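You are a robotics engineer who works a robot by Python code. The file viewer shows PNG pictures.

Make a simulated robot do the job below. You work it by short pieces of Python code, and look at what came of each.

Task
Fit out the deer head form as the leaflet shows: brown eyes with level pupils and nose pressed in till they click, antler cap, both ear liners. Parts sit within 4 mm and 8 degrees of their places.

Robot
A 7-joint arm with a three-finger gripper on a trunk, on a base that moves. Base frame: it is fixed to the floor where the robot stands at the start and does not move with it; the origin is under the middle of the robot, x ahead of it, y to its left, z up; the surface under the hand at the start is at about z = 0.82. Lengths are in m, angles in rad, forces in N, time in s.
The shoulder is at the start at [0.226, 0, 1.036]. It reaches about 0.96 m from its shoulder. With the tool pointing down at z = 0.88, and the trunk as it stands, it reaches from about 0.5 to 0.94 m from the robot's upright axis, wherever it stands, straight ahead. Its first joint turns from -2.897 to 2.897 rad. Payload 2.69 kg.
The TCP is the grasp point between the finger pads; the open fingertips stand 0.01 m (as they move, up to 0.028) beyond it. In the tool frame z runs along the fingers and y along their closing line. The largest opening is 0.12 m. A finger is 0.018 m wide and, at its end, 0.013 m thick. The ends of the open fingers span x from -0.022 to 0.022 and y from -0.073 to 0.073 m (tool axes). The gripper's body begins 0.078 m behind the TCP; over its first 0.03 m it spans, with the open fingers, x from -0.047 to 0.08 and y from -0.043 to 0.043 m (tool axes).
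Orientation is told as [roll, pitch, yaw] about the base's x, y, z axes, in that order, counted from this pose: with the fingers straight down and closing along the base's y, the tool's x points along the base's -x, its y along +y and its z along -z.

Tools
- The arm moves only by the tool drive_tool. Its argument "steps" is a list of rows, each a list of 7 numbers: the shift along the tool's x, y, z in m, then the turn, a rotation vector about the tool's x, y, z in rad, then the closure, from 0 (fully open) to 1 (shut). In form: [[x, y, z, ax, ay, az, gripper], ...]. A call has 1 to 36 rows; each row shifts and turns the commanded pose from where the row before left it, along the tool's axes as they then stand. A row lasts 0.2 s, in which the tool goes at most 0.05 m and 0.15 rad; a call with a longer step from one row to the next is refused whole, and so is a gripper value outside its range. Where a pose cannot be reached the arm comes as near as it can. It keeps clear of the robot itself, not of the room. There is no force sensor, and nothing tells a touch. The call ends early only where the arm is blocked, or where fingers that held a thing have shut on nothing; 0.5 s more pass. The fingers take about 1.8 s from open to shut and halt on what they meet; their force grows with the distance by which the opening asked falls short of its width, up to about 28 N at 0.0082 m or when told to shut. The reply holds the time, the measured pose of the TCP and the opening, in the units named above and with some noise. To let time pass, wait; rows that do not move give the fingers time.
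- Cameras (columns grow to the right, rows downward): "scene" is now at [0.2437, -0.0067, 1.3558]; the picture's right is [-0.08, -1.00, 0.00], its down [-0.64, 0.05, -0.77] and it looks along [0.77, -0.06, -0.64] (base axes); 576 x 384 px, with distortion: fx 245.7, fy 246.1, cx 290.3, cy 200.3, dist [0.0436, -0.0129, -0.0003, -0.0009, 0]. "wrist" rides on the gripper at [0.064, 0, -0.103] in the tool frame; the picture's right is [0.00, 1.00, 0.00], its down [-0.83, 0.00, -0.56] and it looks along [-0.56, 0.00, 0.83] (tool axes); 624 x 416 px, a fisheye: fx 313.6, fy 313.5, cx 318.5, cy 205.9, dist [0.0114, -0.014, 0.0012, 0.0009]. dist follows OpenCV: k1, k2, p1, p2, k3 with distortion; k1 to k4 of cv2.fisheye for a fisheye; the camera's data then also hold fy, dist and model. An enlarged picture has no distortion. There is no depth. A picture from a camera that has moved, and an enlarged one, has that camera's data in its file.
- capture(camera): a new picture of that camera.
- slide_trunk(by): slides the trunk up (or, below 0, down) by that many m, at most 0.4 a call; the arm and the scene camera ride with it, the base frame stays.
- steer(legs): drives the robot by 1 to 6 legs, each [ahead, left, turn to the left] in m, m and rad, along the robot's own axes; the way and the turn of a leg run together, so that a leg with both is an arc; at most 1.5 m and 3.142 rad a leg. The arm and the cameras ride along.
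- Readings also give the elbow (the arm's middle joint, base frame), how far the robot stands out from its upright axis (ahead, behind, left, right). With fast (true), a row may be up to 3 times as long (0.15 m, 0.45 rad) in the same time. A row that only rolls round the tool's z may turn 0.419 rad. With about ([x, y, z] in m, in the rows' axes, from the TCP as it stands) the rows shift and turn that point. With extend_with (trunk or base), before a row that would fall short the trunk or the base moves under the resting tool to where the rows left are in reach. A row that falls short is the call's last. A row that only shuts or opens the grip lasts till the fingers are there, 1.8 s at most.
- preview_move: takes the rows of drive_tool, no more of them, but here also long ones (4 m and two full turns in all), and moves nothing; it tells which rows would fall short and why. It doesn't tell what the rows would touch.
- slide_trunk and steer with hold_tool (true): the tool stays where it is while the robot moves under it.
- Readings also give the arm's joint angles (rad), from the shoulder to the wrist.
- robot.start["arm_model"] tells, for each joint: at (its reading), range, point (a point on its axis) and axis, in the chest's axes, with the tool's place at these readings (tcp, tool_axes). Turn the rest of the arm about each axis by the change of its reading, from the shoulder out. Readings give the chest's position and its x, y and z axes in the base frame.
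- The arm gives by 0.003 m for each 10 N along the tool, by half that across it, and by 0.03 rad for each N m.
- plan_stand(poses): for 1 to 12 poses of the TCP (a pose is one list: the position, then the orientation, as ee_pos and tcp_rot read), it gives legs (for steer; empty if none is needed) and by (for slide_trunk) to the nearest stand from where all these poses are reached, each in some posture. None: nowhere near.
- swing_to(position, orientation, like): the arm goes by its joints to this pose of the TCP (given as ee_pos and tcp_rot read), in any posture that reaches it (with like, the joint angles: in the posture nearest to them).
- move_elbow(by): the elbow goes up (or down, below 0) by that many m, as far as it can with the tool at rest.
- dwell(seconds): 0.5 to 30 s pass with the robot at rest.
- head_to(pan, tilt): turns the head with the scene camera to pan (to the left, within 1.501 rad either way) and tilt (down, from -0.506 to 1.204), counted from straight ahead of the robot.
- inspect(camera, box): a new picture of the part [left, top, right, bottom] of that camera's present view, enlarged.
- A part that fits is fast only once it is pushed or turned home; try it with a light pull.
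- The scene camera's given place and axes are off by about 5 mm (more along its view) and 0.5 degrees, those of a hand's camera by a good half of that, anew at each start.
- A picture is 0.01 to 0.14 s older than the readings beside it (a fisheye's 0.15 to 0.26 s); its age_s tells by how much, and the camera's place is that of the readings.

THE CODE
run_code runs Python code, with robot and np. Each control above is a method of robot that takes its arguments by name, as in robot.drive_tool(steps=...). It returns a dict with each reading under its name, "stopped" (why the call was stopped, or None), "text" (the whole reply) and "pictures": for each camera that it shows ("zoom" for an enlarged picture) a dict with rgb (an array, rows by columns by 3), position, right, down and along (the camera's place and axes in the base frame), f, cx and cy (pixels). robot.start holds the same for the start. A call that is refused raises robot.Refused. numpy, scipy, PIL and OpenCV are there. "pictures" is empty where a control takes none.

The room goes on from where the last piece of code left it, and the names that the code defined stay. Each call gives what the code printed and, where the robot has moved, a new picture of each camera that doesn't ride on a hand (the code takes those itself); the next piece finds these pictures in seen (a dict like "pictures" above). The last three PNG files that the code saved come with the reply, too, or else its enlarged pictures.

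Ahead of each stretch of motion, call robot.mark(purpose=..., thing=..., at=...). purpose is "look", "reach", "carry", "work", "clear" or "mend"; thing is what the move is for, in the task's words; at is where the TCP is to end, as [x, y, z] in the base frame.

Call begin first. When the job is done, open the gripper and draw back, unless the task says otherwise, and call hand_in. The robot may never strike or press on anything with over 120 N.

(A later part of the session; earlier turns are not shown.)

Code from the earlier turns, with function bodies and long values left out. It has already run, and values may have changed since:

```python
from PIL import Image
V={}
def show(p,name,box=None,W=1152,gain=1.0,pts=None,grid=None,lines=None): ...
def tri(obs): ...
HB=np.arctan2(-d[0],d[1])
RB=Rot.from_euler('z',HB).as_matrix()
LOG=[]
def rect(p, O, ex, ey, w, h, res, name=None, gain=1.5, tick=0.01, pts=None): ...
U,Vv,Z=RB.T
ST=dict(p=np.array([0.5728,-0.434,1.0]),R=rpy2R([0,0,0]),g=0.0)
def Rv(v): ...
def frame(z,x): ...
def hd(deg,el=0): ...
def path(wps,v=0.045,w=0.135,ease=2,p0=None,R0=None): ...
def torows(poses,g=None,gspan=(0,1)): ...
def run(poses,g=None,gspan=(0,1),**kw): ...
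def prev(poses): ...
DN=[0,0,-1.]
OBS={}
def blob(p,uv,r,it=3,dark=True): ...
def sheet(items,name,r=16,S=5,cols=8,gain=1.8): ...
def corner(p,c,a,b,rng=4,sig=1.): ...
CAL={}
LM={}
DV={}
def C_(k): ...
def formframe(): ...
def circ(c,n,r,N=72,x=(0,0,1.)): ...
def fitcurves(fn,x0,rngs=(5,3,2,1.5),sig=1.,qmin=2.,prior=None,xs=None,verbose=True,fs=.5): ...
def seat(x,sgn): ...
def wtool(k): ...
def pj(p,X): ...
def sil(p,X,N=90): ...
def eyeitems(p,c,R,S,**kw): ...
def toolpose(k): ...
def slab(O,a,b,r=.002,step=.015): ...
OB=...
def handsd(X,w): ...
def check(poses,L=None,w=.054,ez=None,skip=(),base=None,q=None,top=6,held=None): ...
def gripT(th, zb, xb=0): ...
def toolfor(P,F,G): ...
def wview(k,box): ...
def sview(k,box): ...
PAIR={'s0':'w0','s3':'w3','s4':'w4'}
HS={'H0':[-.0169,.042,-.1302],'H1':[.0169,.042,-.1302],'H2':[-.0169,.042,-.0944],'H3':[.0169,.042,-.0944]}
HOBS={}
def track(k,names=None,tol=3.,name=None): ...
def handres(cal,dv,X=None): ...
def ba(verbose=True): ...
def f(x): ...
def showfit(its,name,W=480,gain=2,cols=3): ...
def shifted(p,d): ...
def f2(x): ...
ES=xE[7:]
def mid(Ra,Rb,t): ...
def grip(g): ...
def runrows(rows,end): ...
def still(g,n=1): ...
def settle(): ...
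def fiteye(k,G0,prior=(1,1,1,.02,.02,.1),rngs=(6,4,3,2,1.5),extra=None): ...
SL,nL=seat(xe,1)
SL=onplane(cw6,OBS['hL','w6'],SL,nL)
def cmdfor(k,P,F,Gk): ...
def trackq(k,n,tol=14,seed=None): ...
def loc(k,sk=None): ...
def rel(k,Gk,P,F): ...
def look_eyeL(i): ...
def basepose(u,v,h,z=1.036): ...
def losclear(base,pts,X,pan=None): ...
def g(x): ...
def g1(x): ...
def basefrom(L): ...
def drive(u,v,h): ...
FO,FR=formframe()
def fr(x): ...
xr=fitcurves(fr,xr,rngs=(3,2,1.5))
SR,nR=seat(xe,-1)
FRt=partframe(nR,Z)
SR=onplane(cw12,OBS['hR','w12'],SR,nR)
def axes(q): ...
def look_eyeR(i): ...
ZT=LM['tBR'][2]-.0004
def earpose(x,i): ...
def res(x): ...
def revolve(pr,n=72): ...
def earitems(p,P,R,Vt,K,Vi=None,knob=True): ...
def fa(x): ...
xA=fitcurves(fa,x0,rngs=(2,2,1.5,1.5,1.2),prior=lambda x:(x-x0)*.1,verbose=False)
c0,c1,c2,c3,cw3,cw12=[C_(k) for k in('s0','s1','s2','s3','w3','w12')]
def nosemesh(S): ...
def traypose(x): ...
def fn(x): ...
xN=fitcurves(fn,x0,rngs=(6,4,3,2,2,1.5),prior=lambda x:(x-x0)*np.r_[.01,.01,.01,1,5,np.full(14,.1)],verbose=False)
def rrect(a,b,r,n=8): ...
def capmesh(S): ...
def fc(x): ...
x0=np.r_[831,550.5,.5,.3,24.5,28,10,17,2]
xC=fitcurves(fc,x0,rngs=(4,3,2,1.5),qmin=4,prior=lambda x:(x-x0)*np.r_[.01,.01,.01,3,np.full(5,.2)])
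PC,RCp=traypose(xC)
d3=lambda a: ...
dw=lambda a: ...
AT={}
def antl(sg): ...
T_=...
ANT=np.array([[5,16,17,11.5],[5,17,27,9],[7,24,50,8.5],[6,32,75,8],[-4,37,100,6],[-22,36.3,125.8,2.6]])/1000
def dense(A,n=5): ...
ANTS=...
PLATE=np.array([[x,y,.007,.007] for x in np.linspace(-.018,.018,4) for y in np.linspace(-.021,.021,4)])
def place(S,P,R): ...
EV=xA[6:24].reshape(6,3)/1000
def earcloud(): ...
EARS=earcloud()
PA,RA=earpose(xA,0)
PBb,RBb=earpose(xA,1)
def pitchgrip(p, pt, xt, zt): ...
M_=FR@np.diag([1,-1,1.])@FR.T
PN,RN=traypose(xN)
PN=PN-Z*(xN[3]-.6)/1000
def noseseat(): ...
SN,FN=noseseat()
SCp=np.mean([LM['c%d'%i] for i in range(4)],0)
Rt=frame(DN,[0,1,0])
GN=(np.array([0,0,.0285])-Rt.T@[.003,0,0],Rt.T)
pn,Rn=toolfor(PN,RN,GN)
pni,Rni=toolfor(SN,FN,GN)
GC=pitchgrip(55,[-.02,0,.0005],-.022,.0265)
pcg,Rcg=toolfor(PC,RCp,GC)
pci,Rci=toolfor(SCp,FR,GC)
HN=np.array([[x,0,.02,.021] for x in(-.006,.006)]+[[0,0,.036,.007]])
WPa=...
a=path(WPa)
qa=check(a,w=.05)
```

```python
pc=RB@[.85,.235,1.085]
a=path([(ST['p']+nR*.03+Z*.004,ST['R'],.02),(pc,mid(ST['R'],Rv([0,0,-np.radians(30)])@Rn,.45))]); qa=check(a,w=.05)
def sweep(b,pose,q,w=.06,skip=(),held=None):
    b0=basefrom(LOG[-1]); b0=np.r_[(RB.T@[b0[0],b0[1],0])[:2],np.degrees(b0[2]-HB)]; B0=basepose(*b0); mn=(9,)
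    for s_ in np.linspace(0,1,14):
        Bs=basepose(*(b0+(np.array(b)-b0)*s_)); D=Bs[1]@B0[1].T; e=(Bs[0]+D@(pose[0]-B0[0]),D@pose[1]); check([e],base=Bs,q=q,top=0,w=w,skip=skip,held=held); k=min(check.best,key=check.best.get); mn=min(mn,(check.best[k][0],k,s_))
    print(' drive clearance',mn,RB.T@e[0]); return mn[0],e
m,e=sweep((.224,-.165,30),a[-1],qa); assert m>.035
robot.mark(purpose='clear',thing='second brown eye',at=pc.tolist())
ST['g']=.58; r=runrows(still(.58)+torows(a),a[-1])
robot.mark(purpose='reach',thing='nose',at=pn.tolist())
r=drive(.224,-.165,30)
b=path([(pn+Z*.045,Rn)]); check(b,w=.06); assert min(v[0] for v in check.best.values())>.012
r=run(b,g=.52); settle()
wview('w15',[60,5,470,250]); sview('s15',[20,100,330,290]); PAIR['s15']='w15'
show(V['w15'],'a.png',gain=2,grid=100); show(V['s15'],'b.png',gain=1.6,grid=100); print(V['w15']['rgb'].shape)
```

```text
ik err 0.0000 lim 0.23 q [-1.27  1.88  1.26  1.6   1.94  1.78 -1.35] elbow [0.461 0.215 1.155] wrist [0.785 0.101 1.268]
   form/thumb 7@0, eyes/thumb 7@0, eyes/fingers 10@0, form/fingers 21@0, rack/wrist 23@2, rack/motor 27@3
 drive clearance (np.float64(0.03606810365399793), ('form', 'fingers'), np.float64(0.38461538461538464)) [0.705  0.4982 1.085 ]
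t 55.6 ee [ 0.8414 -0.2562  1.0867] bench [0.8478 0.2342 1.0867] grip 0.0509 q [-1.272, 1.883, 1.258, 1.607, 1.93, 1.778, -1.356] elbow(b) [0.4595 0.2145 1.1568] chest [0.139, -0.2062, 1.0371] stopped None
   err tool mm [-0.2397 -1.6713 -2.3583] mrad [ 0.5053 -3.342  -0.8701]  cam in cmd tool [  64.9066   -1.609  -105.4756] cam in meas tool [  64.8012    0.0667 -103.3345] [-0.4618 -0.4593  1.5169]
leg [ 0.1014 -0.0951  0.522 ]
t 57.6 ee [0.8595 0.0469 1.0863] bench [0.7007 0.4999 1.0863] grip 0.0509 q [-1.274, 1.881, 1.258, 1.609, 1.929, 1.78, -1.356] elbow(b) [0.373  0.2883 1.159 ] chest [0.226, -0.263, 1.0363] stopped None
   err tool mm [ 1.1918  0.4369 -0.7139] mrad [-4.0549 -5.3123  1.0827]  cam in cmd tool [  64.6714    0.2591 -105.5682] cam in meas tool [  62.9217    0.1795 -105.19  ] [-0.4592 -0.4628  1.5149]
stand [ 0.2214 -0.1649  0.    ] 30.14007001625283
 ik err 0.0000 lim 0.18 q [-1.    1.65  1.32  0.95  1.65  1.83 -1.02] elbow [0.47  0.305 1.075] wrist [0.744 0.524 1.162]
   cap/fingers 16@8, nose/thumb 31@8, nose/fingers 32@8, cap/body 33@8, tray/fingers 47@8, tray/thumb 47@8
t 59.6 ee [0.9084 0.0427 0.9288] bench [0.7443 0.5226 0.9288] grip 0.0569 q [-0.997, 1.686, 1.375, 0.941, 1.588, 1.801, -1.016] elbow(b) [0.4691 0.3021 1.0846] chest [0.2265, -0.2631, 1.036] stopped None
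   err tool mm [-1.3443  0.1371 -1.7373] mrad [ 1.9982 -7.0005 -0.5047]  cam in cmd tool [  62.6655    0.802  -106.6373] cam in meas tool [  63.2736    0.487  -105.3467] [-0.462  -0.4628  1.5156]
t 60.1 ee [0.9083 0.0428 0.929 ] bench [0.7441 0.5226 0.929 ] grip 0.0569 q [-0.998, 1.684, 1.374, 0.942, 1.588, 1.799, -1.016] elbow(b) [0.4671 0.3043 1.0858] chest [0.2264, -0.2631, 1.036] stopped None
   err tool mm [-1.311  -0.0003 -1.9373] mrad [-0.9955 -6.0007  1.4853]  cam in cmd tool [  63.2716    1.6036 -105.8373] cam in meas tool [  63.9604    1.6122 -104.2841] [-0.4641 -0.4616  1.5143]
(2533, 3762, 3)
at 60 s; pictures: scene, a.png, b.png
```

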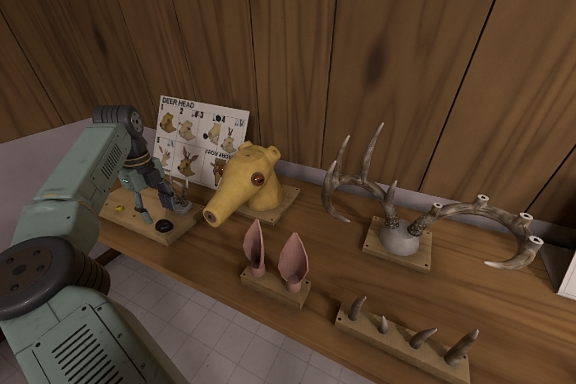

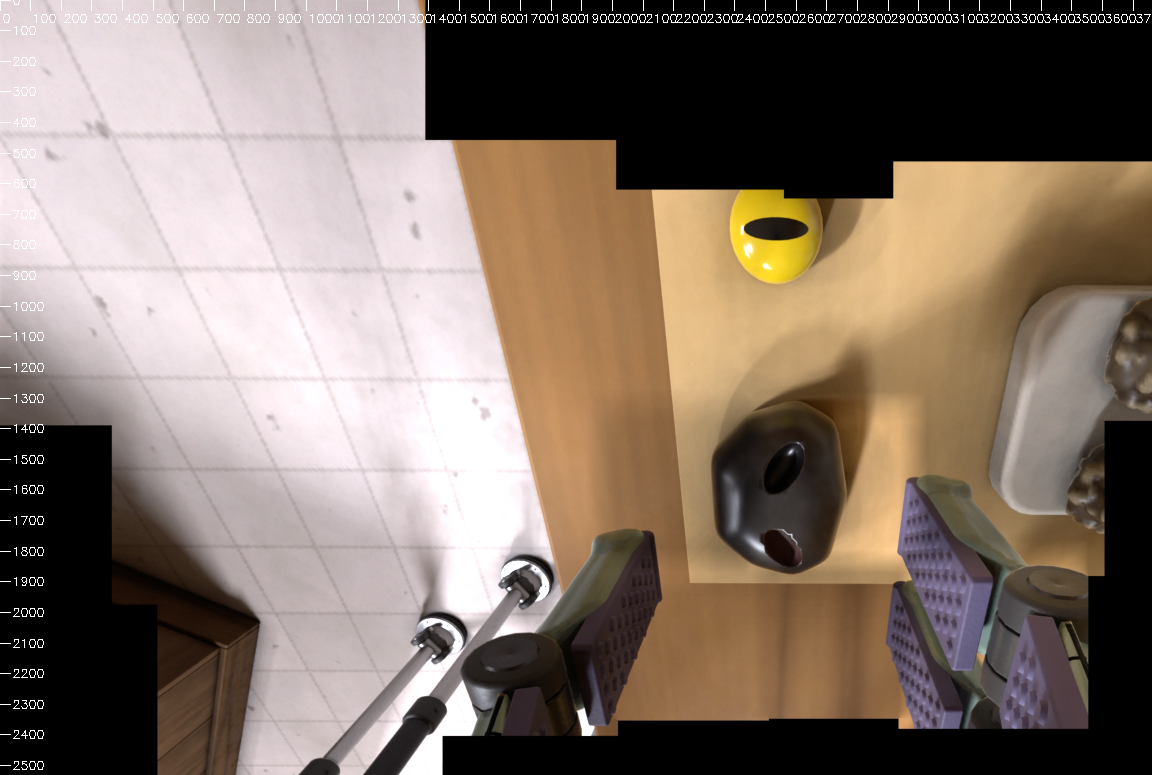

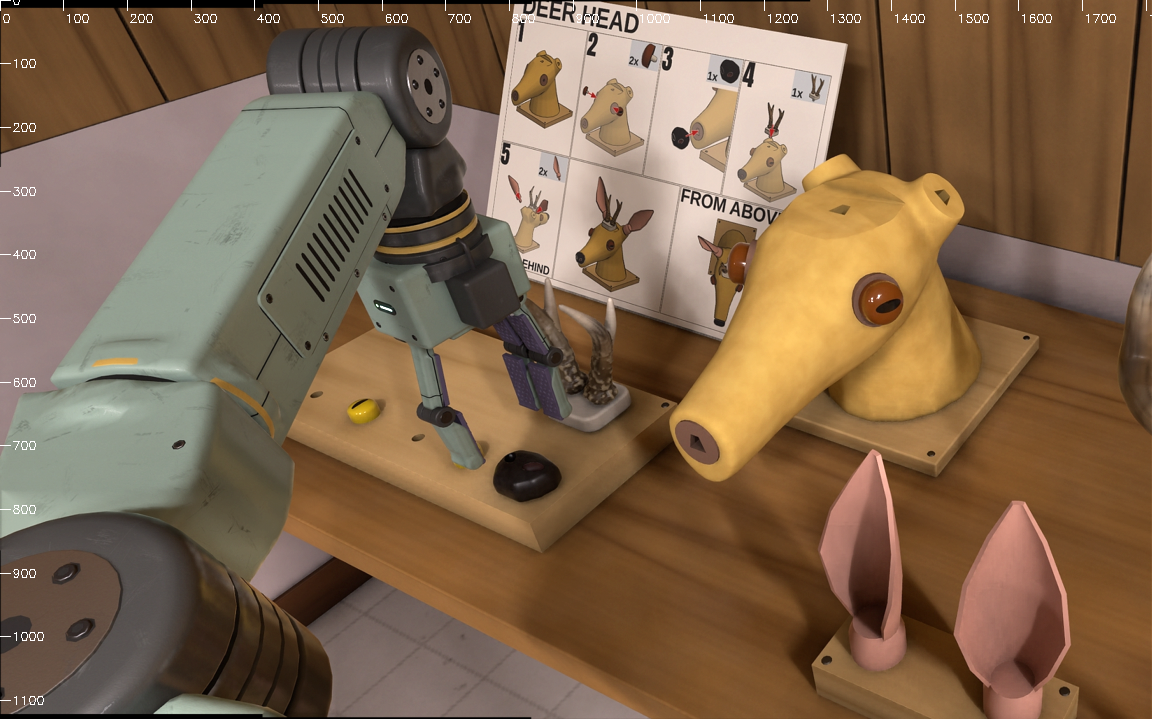

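```python
wview('w15',[225,5,590,260]); show(V['w15'],'c.png',gain=2.5,grid=200)
its=track('s15',['tBR','fFR','fBR','eL','eR'],tol=4)+trackq('s15','c',5)+trackq('s15','r',5)+trackq('s15','n',5)
loc('w15','s15'); its+=track('w15',['tBR'],tol=8); loc('w15','s15'); sheet(its,'a.png')
c15,cw15=C_('s15'),C_('w15')
def g(x): return eyeitems(c15,SR+FRt@np.array([x[0],0,x[1]])/1000,FRt@Rv([0,0,np.pi/2+x[2]]),ES)
x=fitcurves(g,[0,.5,0],rngs=(3,2,1.5)); print('right eye up,gap,roll',x)
def nosemesh(S):
    H=np.r_[S[:8].reshape(4,2),[[S[8],0]]]; P=np.r_[H,H[:4][::-1]*[1,-1]]
    return np.concatenate([np.c_[P*s+[S[15]*(1-s),0],np.full(9,h)] for h,s in [(0,1),(8,S[9]),(12,S[10]),(16,S[11]),(19,S[12]),(S[13],.6),(S[14],.3)]])/1000
def fn(x):
    P,R=traypose(x); return [(p,sil(p,P+nosemesh(x[4:20])@R.T,160),dict(sign=1)) for p in (c1,c2,c3,c15,shifted(cw3,x[20:23]/1000),shifted(cw15,x[23:26]/1000))]
x0=np.r_[xN[:3],1,xN[4:13],1,.98,.9,.8,21.5,23,3,np.zeros(6)]
xN2=fitcurves(fn,x0,rngs=(8,6,4,3,2,2,1.5),prior=lambda x:np.tile((x-x0)*np.r_[.01,.01,.01,.2,5,np.full(8,.01),np.full(4,1),.02,.02,.02,np.full(6,.4)],10),verbose=False); print('nose',xN2)
showfit(fn(xN2),'b.png',W=450,gain=3)
PN,RN=traypose(xN2); DV['w15'][:3]+=xN2[23:26]/1000; rel('w15',GN,PN,RN)
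```

```text
w15 [ 0.1 -0.7 -0.1  2.6  1.5 -1.4] 
s15 [-0.   0.1 -0.1  0.3 -0.3  0.5] tBR:0.4 fFR:0.0 fBR:0.4 eL:0.4 eR:0.4 c0:0.1 c1:0.2 c2:0.2 c3:0.2 r0:0.2 r1:0.2 r2:0.1 r3:0.1 n0:0.6 n1:0.3 n2:0.1 n3:0.3
 hand [ 0.4 -0.1 -2.8  4.8 -0.  -0.3  0.4 -0.5] 4
w15 [ 0.1 -0.7 -0.1  2.6  1.5 -1.4] 
s15 [-0.   0.1 -0.1  0.3 -0.3  0.5] tBR:0.4 fFR:0.0 fBR:0.4 eL:0.4 eR:0.4 c0:0.1 c1:0.2 c2:0.2 c3:0.2 r0:0.2 r1:0.2 r2:0.1 r3:0.1 n0:0.6 n1:0.3 n2:0.1 n3:0.3
 hand [ 0.4 -0.1 -2.8  4.8 -0.  -0.3  0.4 -0.5] 4
n 133 mad px 0.34 sd [0.0398 0.0644 0.006 ]
right eye up,gap,roll [ 0.3579  0.6894 -0.0058]
nose [742.1097 524.5307   1.1608   1.1675 -16.0118  11.9032  -5.2524  21.4112   8.0394  25.2383  18.7056  19.4812  22.5437   1.0237   0.9792   0.8757   0.6829
  20.0932  24.048    3.3151   1.2279  -0.5905  -2.0442  -0.2517   0.39    -1.8356]
w15 part in seat frame mm [-0.2375 -2.3718 44.1841] deg [-0.3466  0.1062 -0.2988] | true-cmd [-1.5342  0.8225  0.2545] [ 1.8442 -6.0515  2.3949]
at 60 s; pictures: c.png, a.png, b.png
```

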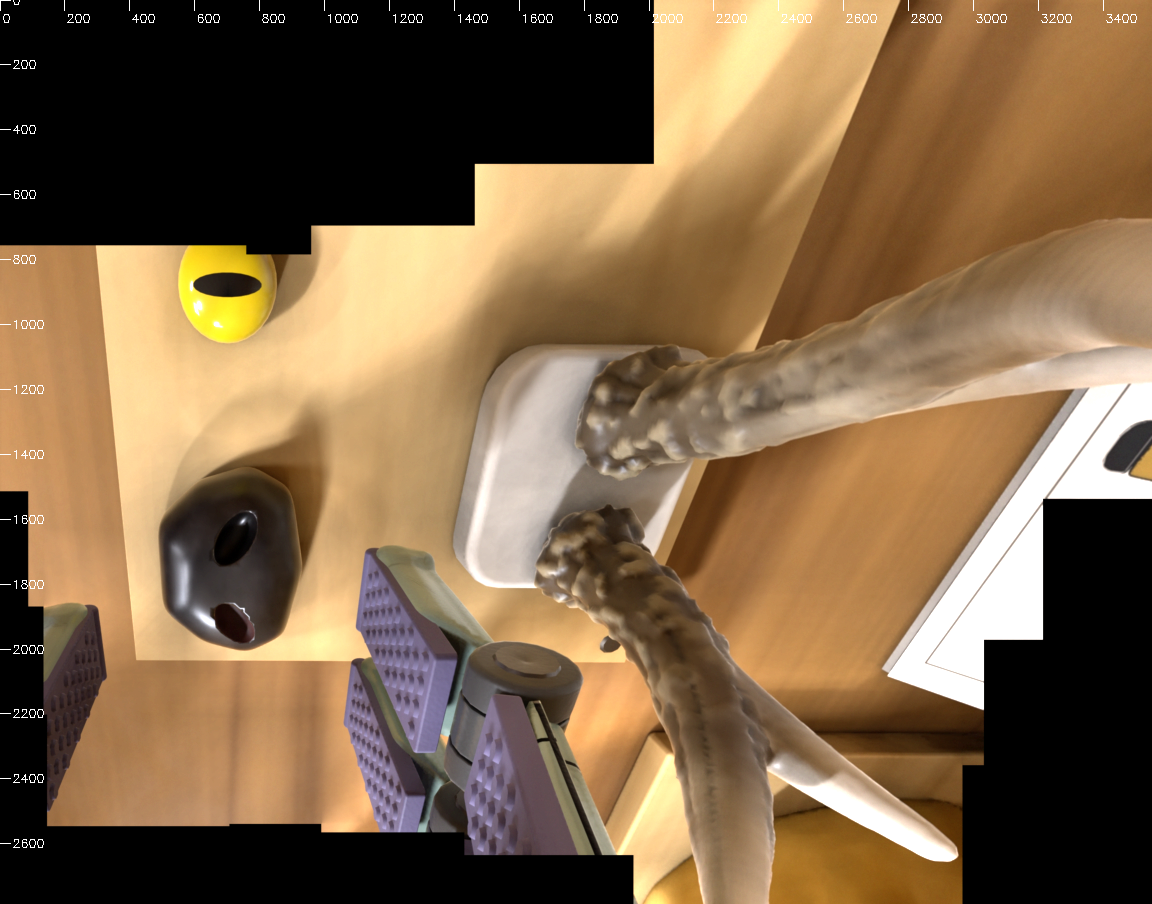

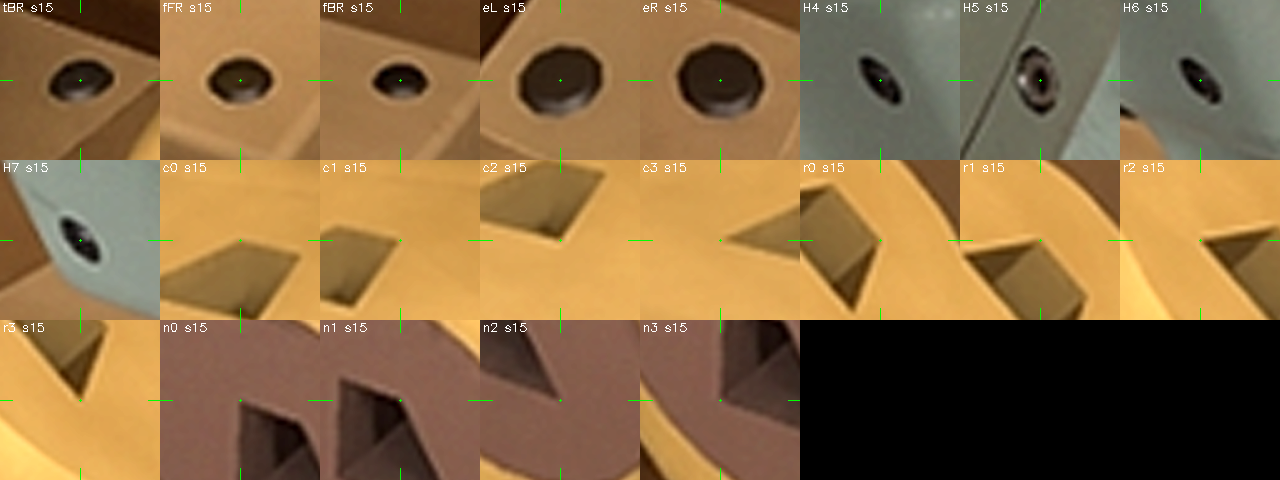

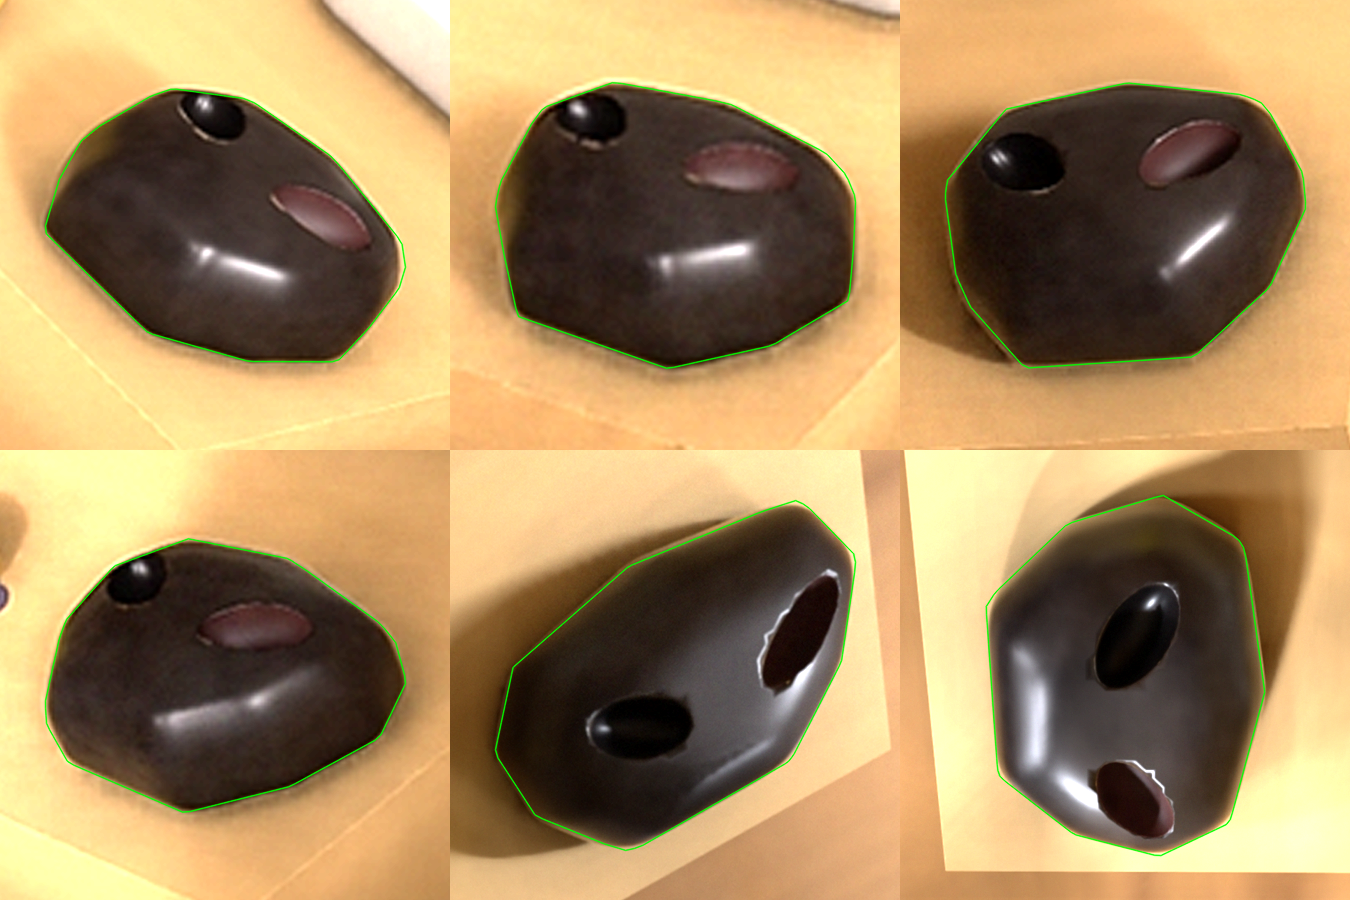

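```python
HOBS.pop(('H5','s15')); w15=V['w15']; sc=w15['rgb'].shape[1]/1152
OBS['tcFR','w15']=corner(w15,np.array([136,659])*sc,np.array([110,400])*sc,np.array([330,659])*sc,10,2); OBS['py2','w15']=blob(w15,np.array([227,285])*sc,135)
OBS['aBR','w15']=np.array([945,853])*sc; OBS['aBR','w12']=dw((592,391)); OBS['aBR','s3']=d3((719,80)); OBS['paBR','w15']=OBS.pop(('aBR','w15'));OBS['paBR','w12']=OBS.pop(('aBR','w12'));OBS['paBR','s3']=OBS.pop(('aBR','s3'))
ba(['w15','s15','w3','s3'])
c1,c2,c3,cw3,c15,cw15=[C_(k) for k in('s1','s2','s3','w3','s15','w15')]; ZT=LM['tBR'][2]-.0004
x0=xN2.copy(); x0[20:]=0; x0[3]=1
xN2=fitcurves(fn,x0,rngs=(8,6,4,3,2,2,1.5),prior=lambda x:np.tile((x-x0)*np.r_[.01,.01,.01,.2,5,np.full(8,.01),np.full(4,1),.02,.02,.02,np.full(6,1.5)],10),verbose=False); print('nose',xN2)
PN,RN=traypose(xN2); GN=(np.array([0,0,.0275])-Rt.T@[.0028,0,0],Rt.T); rel('w15',GN,PN,RN)
```

```text
cost 86.2863991628487
scene [-0.1718  0.368   1.4738 -1.2553  7.6232  0.985 ] [0.3358 0.3618 0.3382 0.4349 0.465  0.4131]
wrist [ 1.4163 -0.7557  3.2822 -0.0224  0.6479 -0.1828] [0.1588 0.1395 0.2005 0.7273 0.8187 0.7869] hoff [0.0642 0.5391 0.6927]
hand [-0.1  0.1  0.1 -0.1  0.2 -0.1 -0.2 -0.  -0.1  0.1  0.   0.3 -0.3 -0.1 -0.  -0. ]
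s15 [-0.1  0.2  0.1  0.2 -0.1  0.4] tBR:0.2 fFR:0.1 fBR:0.2 eL:0.2 eR:0.2 c0:0.1 c1:0.1 c2:0.1 c3:0.1 r0:0.2 r1:0.2 r2:0.1 r3:0.1 n0:0.1 n1:0.1 n2:0.0 n3:0.1
s3 [-0.1 -0.1  0.  -0.3  0.2 -0.2] tFL:0.2 tBR:0.1 fFL:0.1 fFR:0.1 eL:0.2 tine:0.1 rBL:0.3 rFL:0.2 rFR:0.1 hR:0.4 hL:0.2 py1:0.2 p2:0.3 py2:1.6 n0:0.1 n1:0.0 n2:0.1 n3:0.0 c0:0.3 c1:0.2 c2:0.2 c3:0.3 tcBL:0.6 fBL:0.1 l0:0.2 l1:0.2 l2:0.1 l3:0.1 paBR:1.7
w15 [-0.1 -0.4 -0.3  1.5  1.5  0.6] tcFR:0.7 py2:5.0 paBR:2.2
w3 [-0.1 -0.2 -0.7 -0.6 -0.5  0.2] p2:1.2 py1:0.9 py2:4.6 tcBL:3.3 tcFR:0.6
nose [741.9045 524.1772   1.1779   1.4683 -16.0117  11.9598  -5.1094  21.5462   8.2791  25.3877  18.9594  19.5671  22.8381   1.0207   0.975    0.8703   0.685
  19.6962  24.1938   2.5012   1.1524  -0.0434  -0.0918   0.0075   0.0375  -0.5082]
w15 part in seat frame mm [ 0.2454 -2.0799 46.7468] deg [-0.4024  0.0761 -0.202 ] | true-cmd [-1.5639  0.8774 -1.3976] [ 1.3179 -7.0248  0.4066]
at 60 s; pictures: none, as the robot has not moved
```

```python
gp=cmdfor('w15',PN+Z*.0003,RN,GN)
pp=path([gp+(.015,)])
r=runrows(torows(pp,g=0.58)+still(1.0,2),pp[-1])
wview('w16',[225,5,590,270]); sview('s16',[90,130,310,290]); PAIR['s16']='w16'
its=track('s16',['tBR','fFR','fBR','eL','eR'],tol=4)+trackq('s16','c',5)+trackq('s16','r',5)+trackq('s16','n',5); sheet(its,'b.png'); loc('w16','s16')
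rel('w16',GN,PN,RN); cw=C_('w16')
show(V['w16'],'a.png',gain=2.5,grid=200,lines=[sil(cw,PN+nosemesh(xN2[4:20])@RN.T,160),sil(cw,PC+capmesh(xC[4:])@RCp.T,160)],pts=pj(cw,[LM['tcFR'],LM['tBR'],LM['paBR'],LM['py2']]))
```

```text
t 63.0 ee [0.909  0.0454 0.8823] bench [0.7433 0.5252 0.8823] grip 0.0395 q [-1.028, 1.62, 1.405, 1.004, 1.618, 1.73, -1.038] elbow(b) [0.4603 0.3053 1.06  ] chest [0.2264, -0.2631, 1.036] stopped None
   err tool mm [-0.6092 -0.4684 -1.6846] mrad [-5.7058 -4.0453  5.0019]  cam in cmd tool [  63.7056   -0.7094 -104.5358] cam in meas tool [  63.8976    0.026  -103.1111] [-0.4627 -0.4596  1.5142]
w16 [ 0.2 -1.  -0.4  0.5  0.5  0.7] 
s16 [-0.1  0.4  0.  -0.1 -0.1  0.3] tBR:0.2 fFR:0.4 fBR:0.3 eL:0.3 c0:0.3 c1:0.2 c2:0.1 c3:0.3 r0:0.2 r1:0.1 r2:0.1 r3:0.1 n0:0.2 n1:0.2 n2:0.2 n3:0.2
 hand [-0.  -0.  -0.   0.2 -0.1 -0.   0.  -0.2] 3
w16 part in seat frame mm [0.0825 0.0891 0.0861] deg [ 0.1759 -0.3468 -0.1816] | true-cmd [-1.5625  0.7893 -1.21  ] [-4.7462 -3.9577  3.5565]
at 63 s; pictures: scene, b.png, a.png
```

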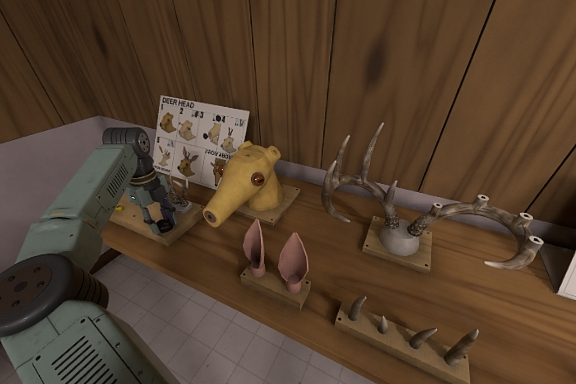

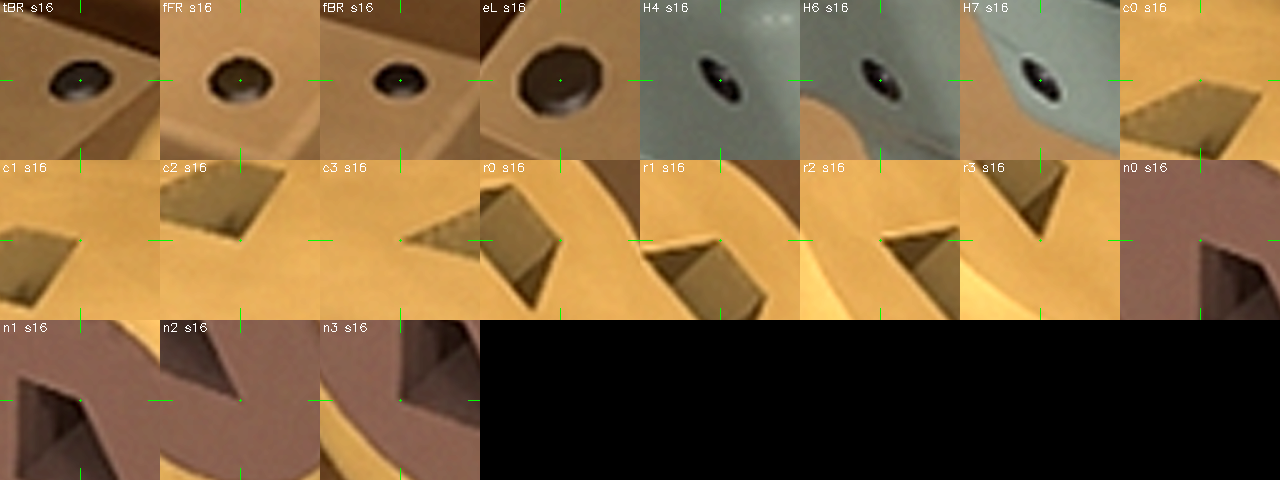

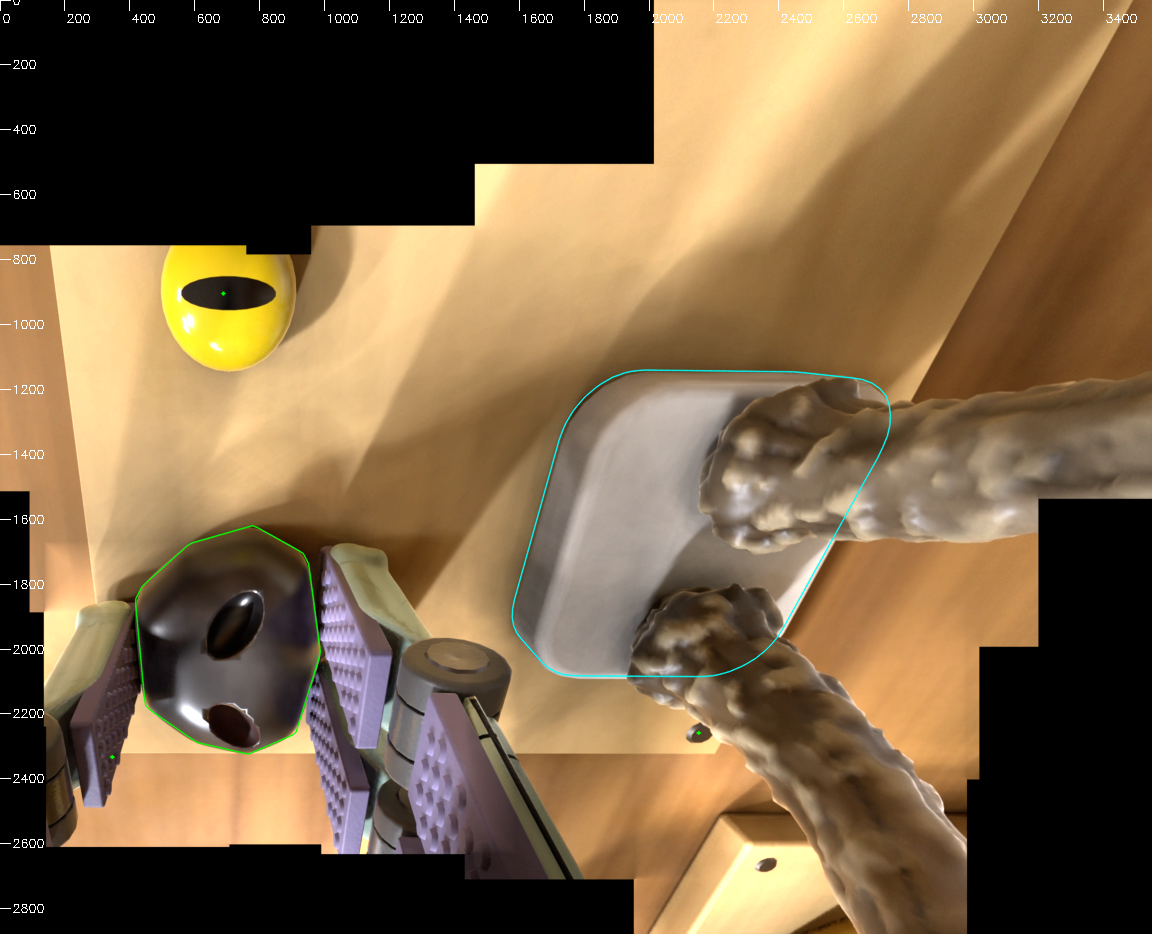

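```python
its=track('w16',['tBR','fFL'],tol=4); loc('w16','s16'); tp16,tR16=toolpose('w16'); GN=(tR16.T@(PN-tp16),tR16.T@RN); print(GN[0])
FO,FR=formframe(); SN,FN=noseseat(); pni,Rni=toolfor(SN-Z*.0025,FN,GN)
robot.mark(purpose='carry',thing='nose',at=pni.tolist())
p_,R_=ST['p'],ST['R']
a=path([(p_+Z*.02,R_,.01),(p_+Z*.05-U*.012,R_),(pni+FN[:,2]*.06,Rni)]); check(a,w=.04,skip=['nose','tray'],held=HN); prev(a)
r=run(a); settle()
wview('w17',[60,5,560,270]); sview('s17',[20,120,330,340]); PAIR['s17']='w17'
show(V['w17'],'a.png',gain=2,grid=200); show(V['s17'],'b.png',gain=1.6,grid=100); print(V['w17']['rgb'].shape,V['s17']['rgb'].shape)
```

```text
w16 [ 0.4 -0.9 -0.7 -0.6  1.5 -0.8] tBR:1.0 fFL:1.2
s16 [-0.1  0.4  0.1 -0.1 -0.1  0.3] tBR:0.2 fFR:0.4 fBR:0.3 eL:0.3 c0:0.3 c1:0.2 c2:0.1 c3:0.3 r0:0.2 r1:0.1 r2:0.1 r3:0.1 n0:0.2 n1:0.2 n2:0.2 n3:0.2
 hand [-0.  -0.  -0.2  0.2 -0.2  0.   0.1 -0.2] 3
[-0.0003 -0.003   0.0273]
 ik err 0.0000 lim 0.21 q [-1.93  0.54  1.13  2.15  1.38  1.08 -0.82] elbow [0.286 0.098 0.734] wrist [0.443 0.344 0.947]
   bench/held 20@0, cap/body 23@4, cap/fingers 26@4, bench/thumb 34@0, bench/fingers 34@0, form/held 41@25
25 rows; every row is in reach
t 68.5 ee [ 0.7594 -0.0686  0.9516] bench [0.6781 0.3488 0.9516] grip 0.0395 q [-1.922, 0.525, 1.115, 2.149, 1.395, 1.094, -0.834] elbow(b) [0.2894 0.0985 0.7351] chest [0.2257, -0.2617, 1.0392] stopped None
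   err tool mm [ 0.1197  3.2725 -0.4132] mrad [ 1.5461  0.3617 -8.6763]  cam in cmd tool [  63.4156    1.7706 -103.7796] cam in meas tool [  63.3447   -1.1122 -103.3414] [-0.4601 -0.4609  1.5185]
t 69.0 ee [ 0.7594 -0.069   0.9515] bench [0.6783 0.3484 0.9515] grip 0.0395 q [-1.923, 0.518, 1.115, 2.147, 1.391, 1.093, -0.826] elbow(b) [0.2921 0.0981 0.7341] chest [0.2257, -0.2618, 1.0391] stopped None
   err tool mm [-0.2225  3.1729 -0.2059] mrad [-3.4533  0.3535 -4.6755]  cam in cmd tool [  63.4497    0.3646 -102.7589] cam in meas tool [  63.7201   -2.1564 -102.539 ] [-0.4632 -0.4598  1.5153]
(2704, 4822, 3) (1305, 1809, 3)
at 69 s; pictures: scene, a.png, b.png
```

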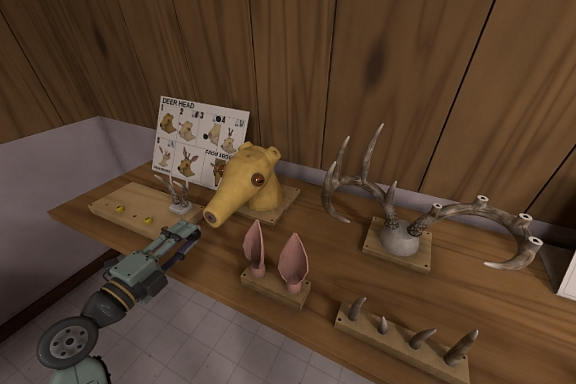

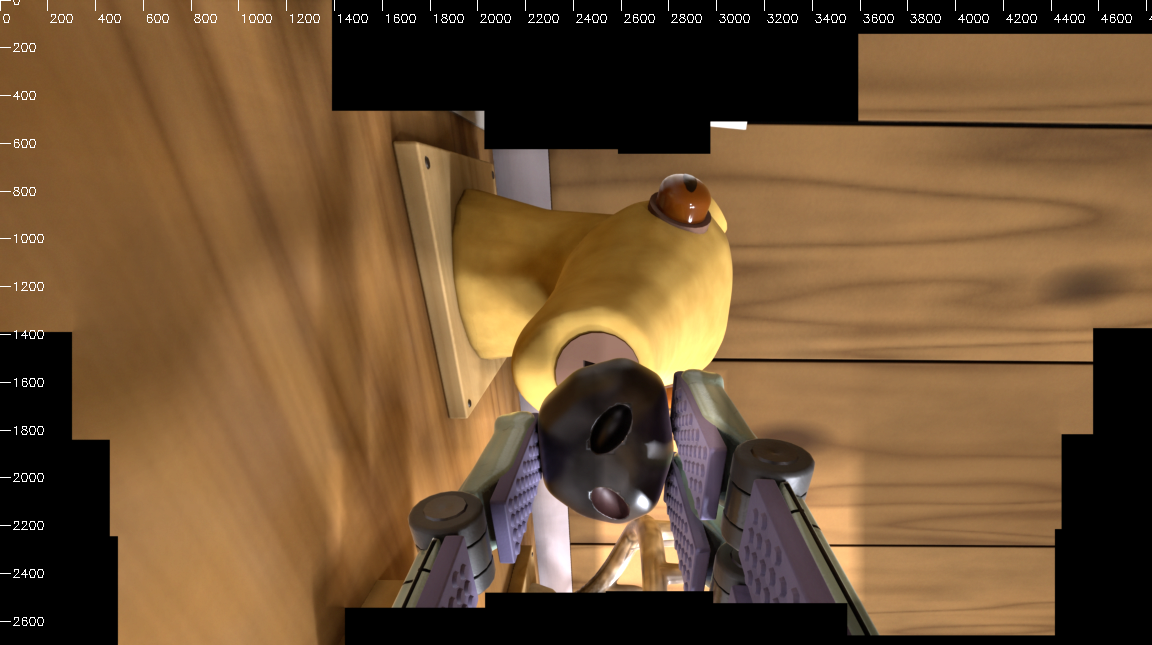

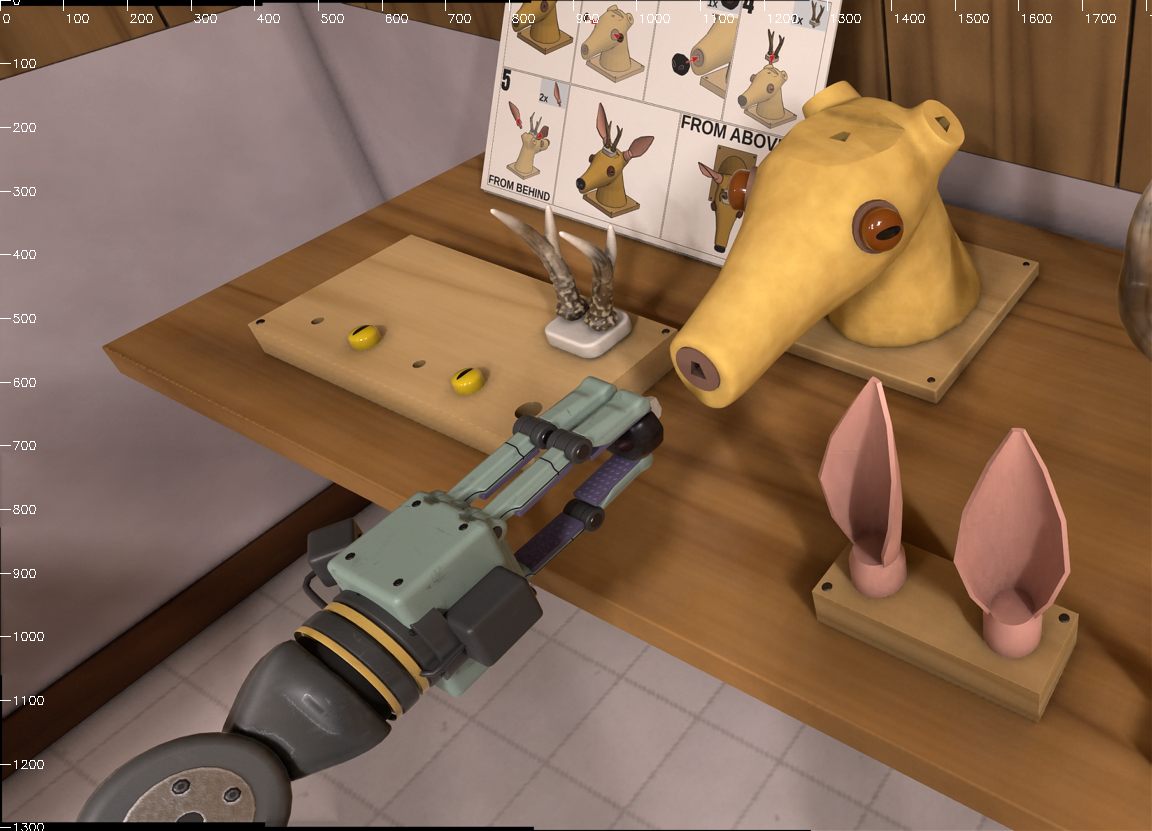

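```python
w17=V['w17']; sc=4822/1152
its=track('s17',['tFL','tBR','fFR','fBR','eL','eR'],tol=4)+trackq('s17','c',5)+trackq('s17','r',5)+trackq('s17','n',5); loc('w17','s17')
its+=track('w17',['fFL','fFR'],tol=5); loc('w17','s17'); cw=C_('w17')
P3,P0,P2=pj(cw,[LM['n3'],LM['n0'],LM['n2']]); print(P3,np.array([584,360])*sc)
sheet(its+[('n3','w17',P3)],'a.png')
def fitnose(k,G0,rngs=(8,6,4,3,2,1.5),pr=(1,1,.5,.01,.01,.05)):
    p=wtool(k)
    def g(x):
        c=G0[0]+x[:3]/1000; R=Rv(x[3:])@G0[1]; return [(p,sil(p,c+nosemesh(xN2[4:20])@R.T,160))]
    x=fitcurves(g,np.zeros(6),rngs=rngs,prior=lambda x:np.tile(x/np.array(pr)*.3,6),xs=[1,1,1,.05,.05,.05]); print('in hand',(G0[0]*1000+x[:3]),'deg',np.degrees(x[3:]))
    return (G0[0]+x[:3]/1000,Rv(x[3:])@G0[1]),g(x)
G16,i16=fitnose('w16',GN); G17,i17=fitnose('w17',GN); showfit(i16+i17,'c.png',W=600,gain=2.5)
c17=C_('s17'); tp,tR=toolpose('w17'); Pn_,Rn_=tp+tR@GN[0],tR@GN[1]
KEY=np.array([[6.4,3.3],[6.4,-3.3],[-6.4,-6.85],[-6.4,6.85],[6.4,3.3]])/1000
o1=show(c17,None,box=[980,595,1060,675],W=720,gain=1.8,grid=10,lines=[pj(c17,Pn_+np.c_[KEY*.9+[.0025,0],np.full(5,-d)]@Rn_.T) for d in(.014,)])
o2=rect(c17,np.r_[PN[:2],ZT],-RN[:,1],-RN[:,0],.036,.036,.00005,tick=.002,gain=1.8)
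o3=show(c17,None,box=[980,595,1060,675],W=720,gain=1.8,grid=10)
Image.fromarray(np.hstack([o1[:719],o3[:719],o2[:719]])).save('b.png'); rel('w17',GN,SN,FN)
```

```text
w17 [0. 0. 0. 0. 0. 0.] 
s17 [0.1 0.1 0.2 0.3 0.2 0.5] tFL:0.1 tBR:0.3 fFR:0.1 fBR:0.4 eL:0.2 eR:0.4 c0:0.2 c1:0.1 c2:0.2 c3:0.1 r0:0.0 r1:0.1 r2:0.2 r3:0.2 n0:0.2 n1:0.2 n2:0.0 n3:0.3
 hand [-0.  -0.  -0.2  0.2 -0.2  0.   0.1 -0.2] 0
w17 [ 0.5 -0.3 -0.9 -0.6  2.1  1. ] fFL:0.6 fFR:0.7
s17 [0.1 0.1 0.2 0.3 0.2 0.5] tFL:0.1 tBR:0.3 fFR:0.1 fBR:0.4 eL:0.2 eR:0.4 c0:0.2 c1:0.1 c2:0.2 c3:0.1 r0:0.0 r1:0.1 r2:0.2 r3:0.2 n0:0.2 n1:0.2 n2:0.0 n3:0.3
 hand [-0.  -0.  -0.2  0.2 -0.2  0.   0.1 -0.2] 0
[2448.2803 1500.6081] [2444.4861 1506.875 ]
n 164 mad px 0.42 sd [0.059  0.0336 0.0678 0.0052 0.0059 0.0016]
in hand [ 0.8583 -3.0095 25.7988] deg [ 0.1622  2.2296 -0.0065]
n 166 mad px 0.67 sd [0.1007 0.0512 0.1263 0.008  0.0103 0.0035]
in hand [ 0.6788 -3.0229 26.074 ] deg [0.1316 2.1365 0.0112]
w17 part in seat frame mm [-0.6739 -0.0637 59.6075] deg [ 0.0587 -0.1399  0.3743] | true-cmd [-0.0657  1.7563  0.3954] [-2.4263  1.0734 -6.5303]
at 69 s; pictures: a.png, c.png
```

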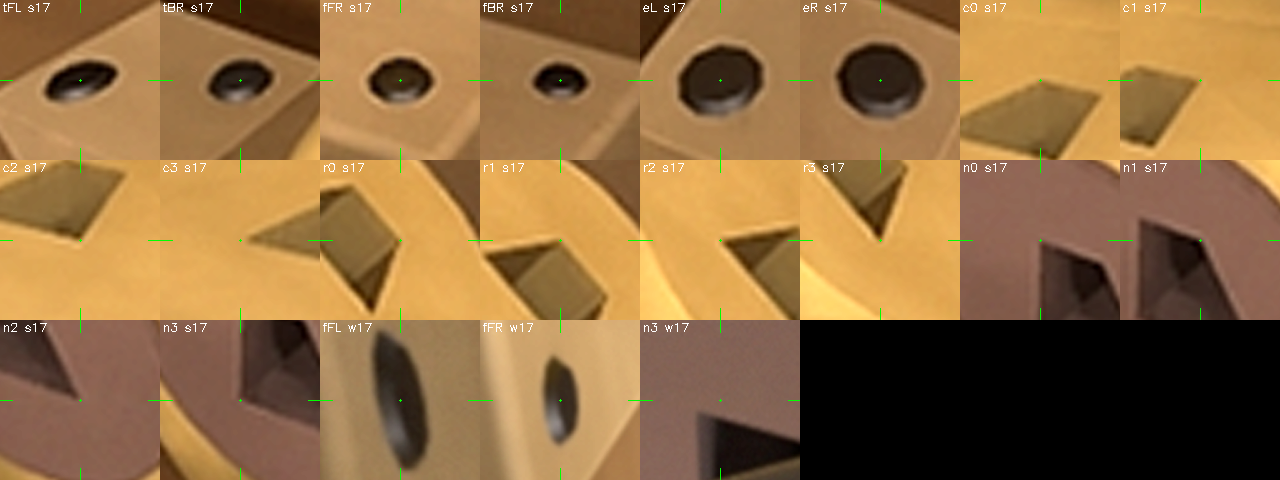

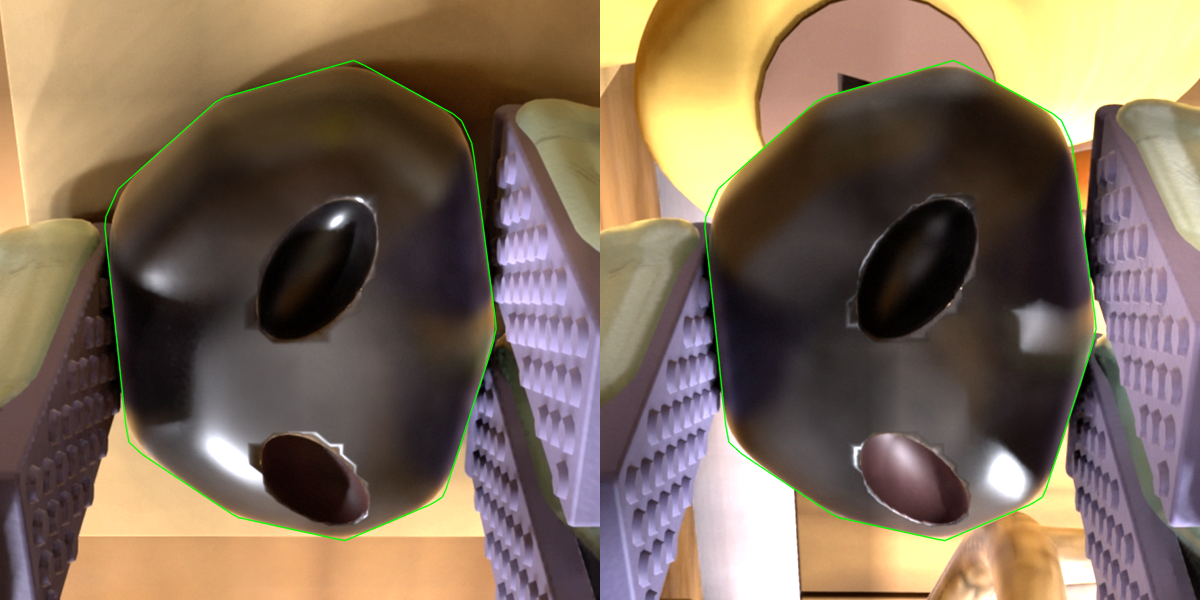

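```python
OBS['n3','w17']=P3+np.array([-23,12])/2.5; loc('w17','s17'); tp,tR=toolpose('w17'); c17=C_('s17'); its=[]
for n,uv in [('H0',(398,582)),('H1',(350,556)),('H2',(463,527)),('H3',(416,503))]:
    u=blob(c17,np.array(uv)*1809/1152,12); print(n,u-pj(c17,tp+tR@(np.array(HS[n])+CAL['hoff']))); HOBS[n,'s17']=u; its.append((n,'s17',u))
loc('w17','s17'); rel('w17',GN,SN,FN)
c17=C_('s17'); tp,tR=toolpose('w17'); Pn_,Rn_=tp+tR@GN[0],tR@GN[1]
o1=show(c17,None,box=[980,595,1060,675],W=720,gain=1.8,grid=10,lines=[pj(c17,Pn_+np.c_[KEY*.9+[.0025,0],np.full(5,-d)]@Rn_.T) for d in(.014,)]+[sil(c17,Pn_+nosemesh(xN2[4:20])@Rn_.T,160)])
Image.fromarray(np.hstack([o1[:719],o3[:719]])).save('b.png'); Image.fromarray(o2).save('c.png'); sheet(its,'a.png')
```

```text
w17 [ 1.  -0.1  0.3  1.   6.4 -0.3] fFL:1.0 fFR:1.0 n3:0.6
s17 [0.1 0.1 0.2 0.3 0.2 0.5] tFL:0.1 tBR:0.3 fFR:0.1 fBR:0.4 eL:0.2 eR:0.4 c0:0.2 c1:0.1 c2:0.2 c3:0.1 r0:0.0 r1:0.1 r2:0.2 r3:0.2 n0:0.2 n1:0.2 n2:0.0 n3:0.3
 hand [-0.  -0.  -0.2  0.2 -0.2  0.   0.1 -0.2] 0
H0 [6.4644 2.6668]
H1 [5.6987 2.4614]
H2 [6.2575 1.7564]
H3 [5.4841 1.6017]
w17 [ 1.2 -1.1 -0.3  0.5  4.6  2.7] fFL:1.3 fFR:1.6 n3:6.1
s17 [0.2 0.2 0.4 0.3 0.5 0.4] tFL:0.1 tBR:0.3 fFR:0.1 fBR:0.4 eL:0.1 eR:0.4 c0:0.1 c1:0.1 c2:0.2 c3:0.1 r0:0.0 r1:0.1 r2:0.2 r3:0.2 n0:0.3 n1:0.3 n2:0.1 n3:0.2
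 hand [ 0.1 -0.6  0.2 -0.3 -0.5  0.1 -0.4  0.3] 4
w17 part in seat frame mm [-0.1291 -0.3717 58.5252] deg [0.1611 0.0123 0.3982] | true-cmd [-0.42    2.3691  1.4879] [ 0.2392  2.8513 -6.9326]
at 69 s; pictures: b.png, c.png, a.png
```

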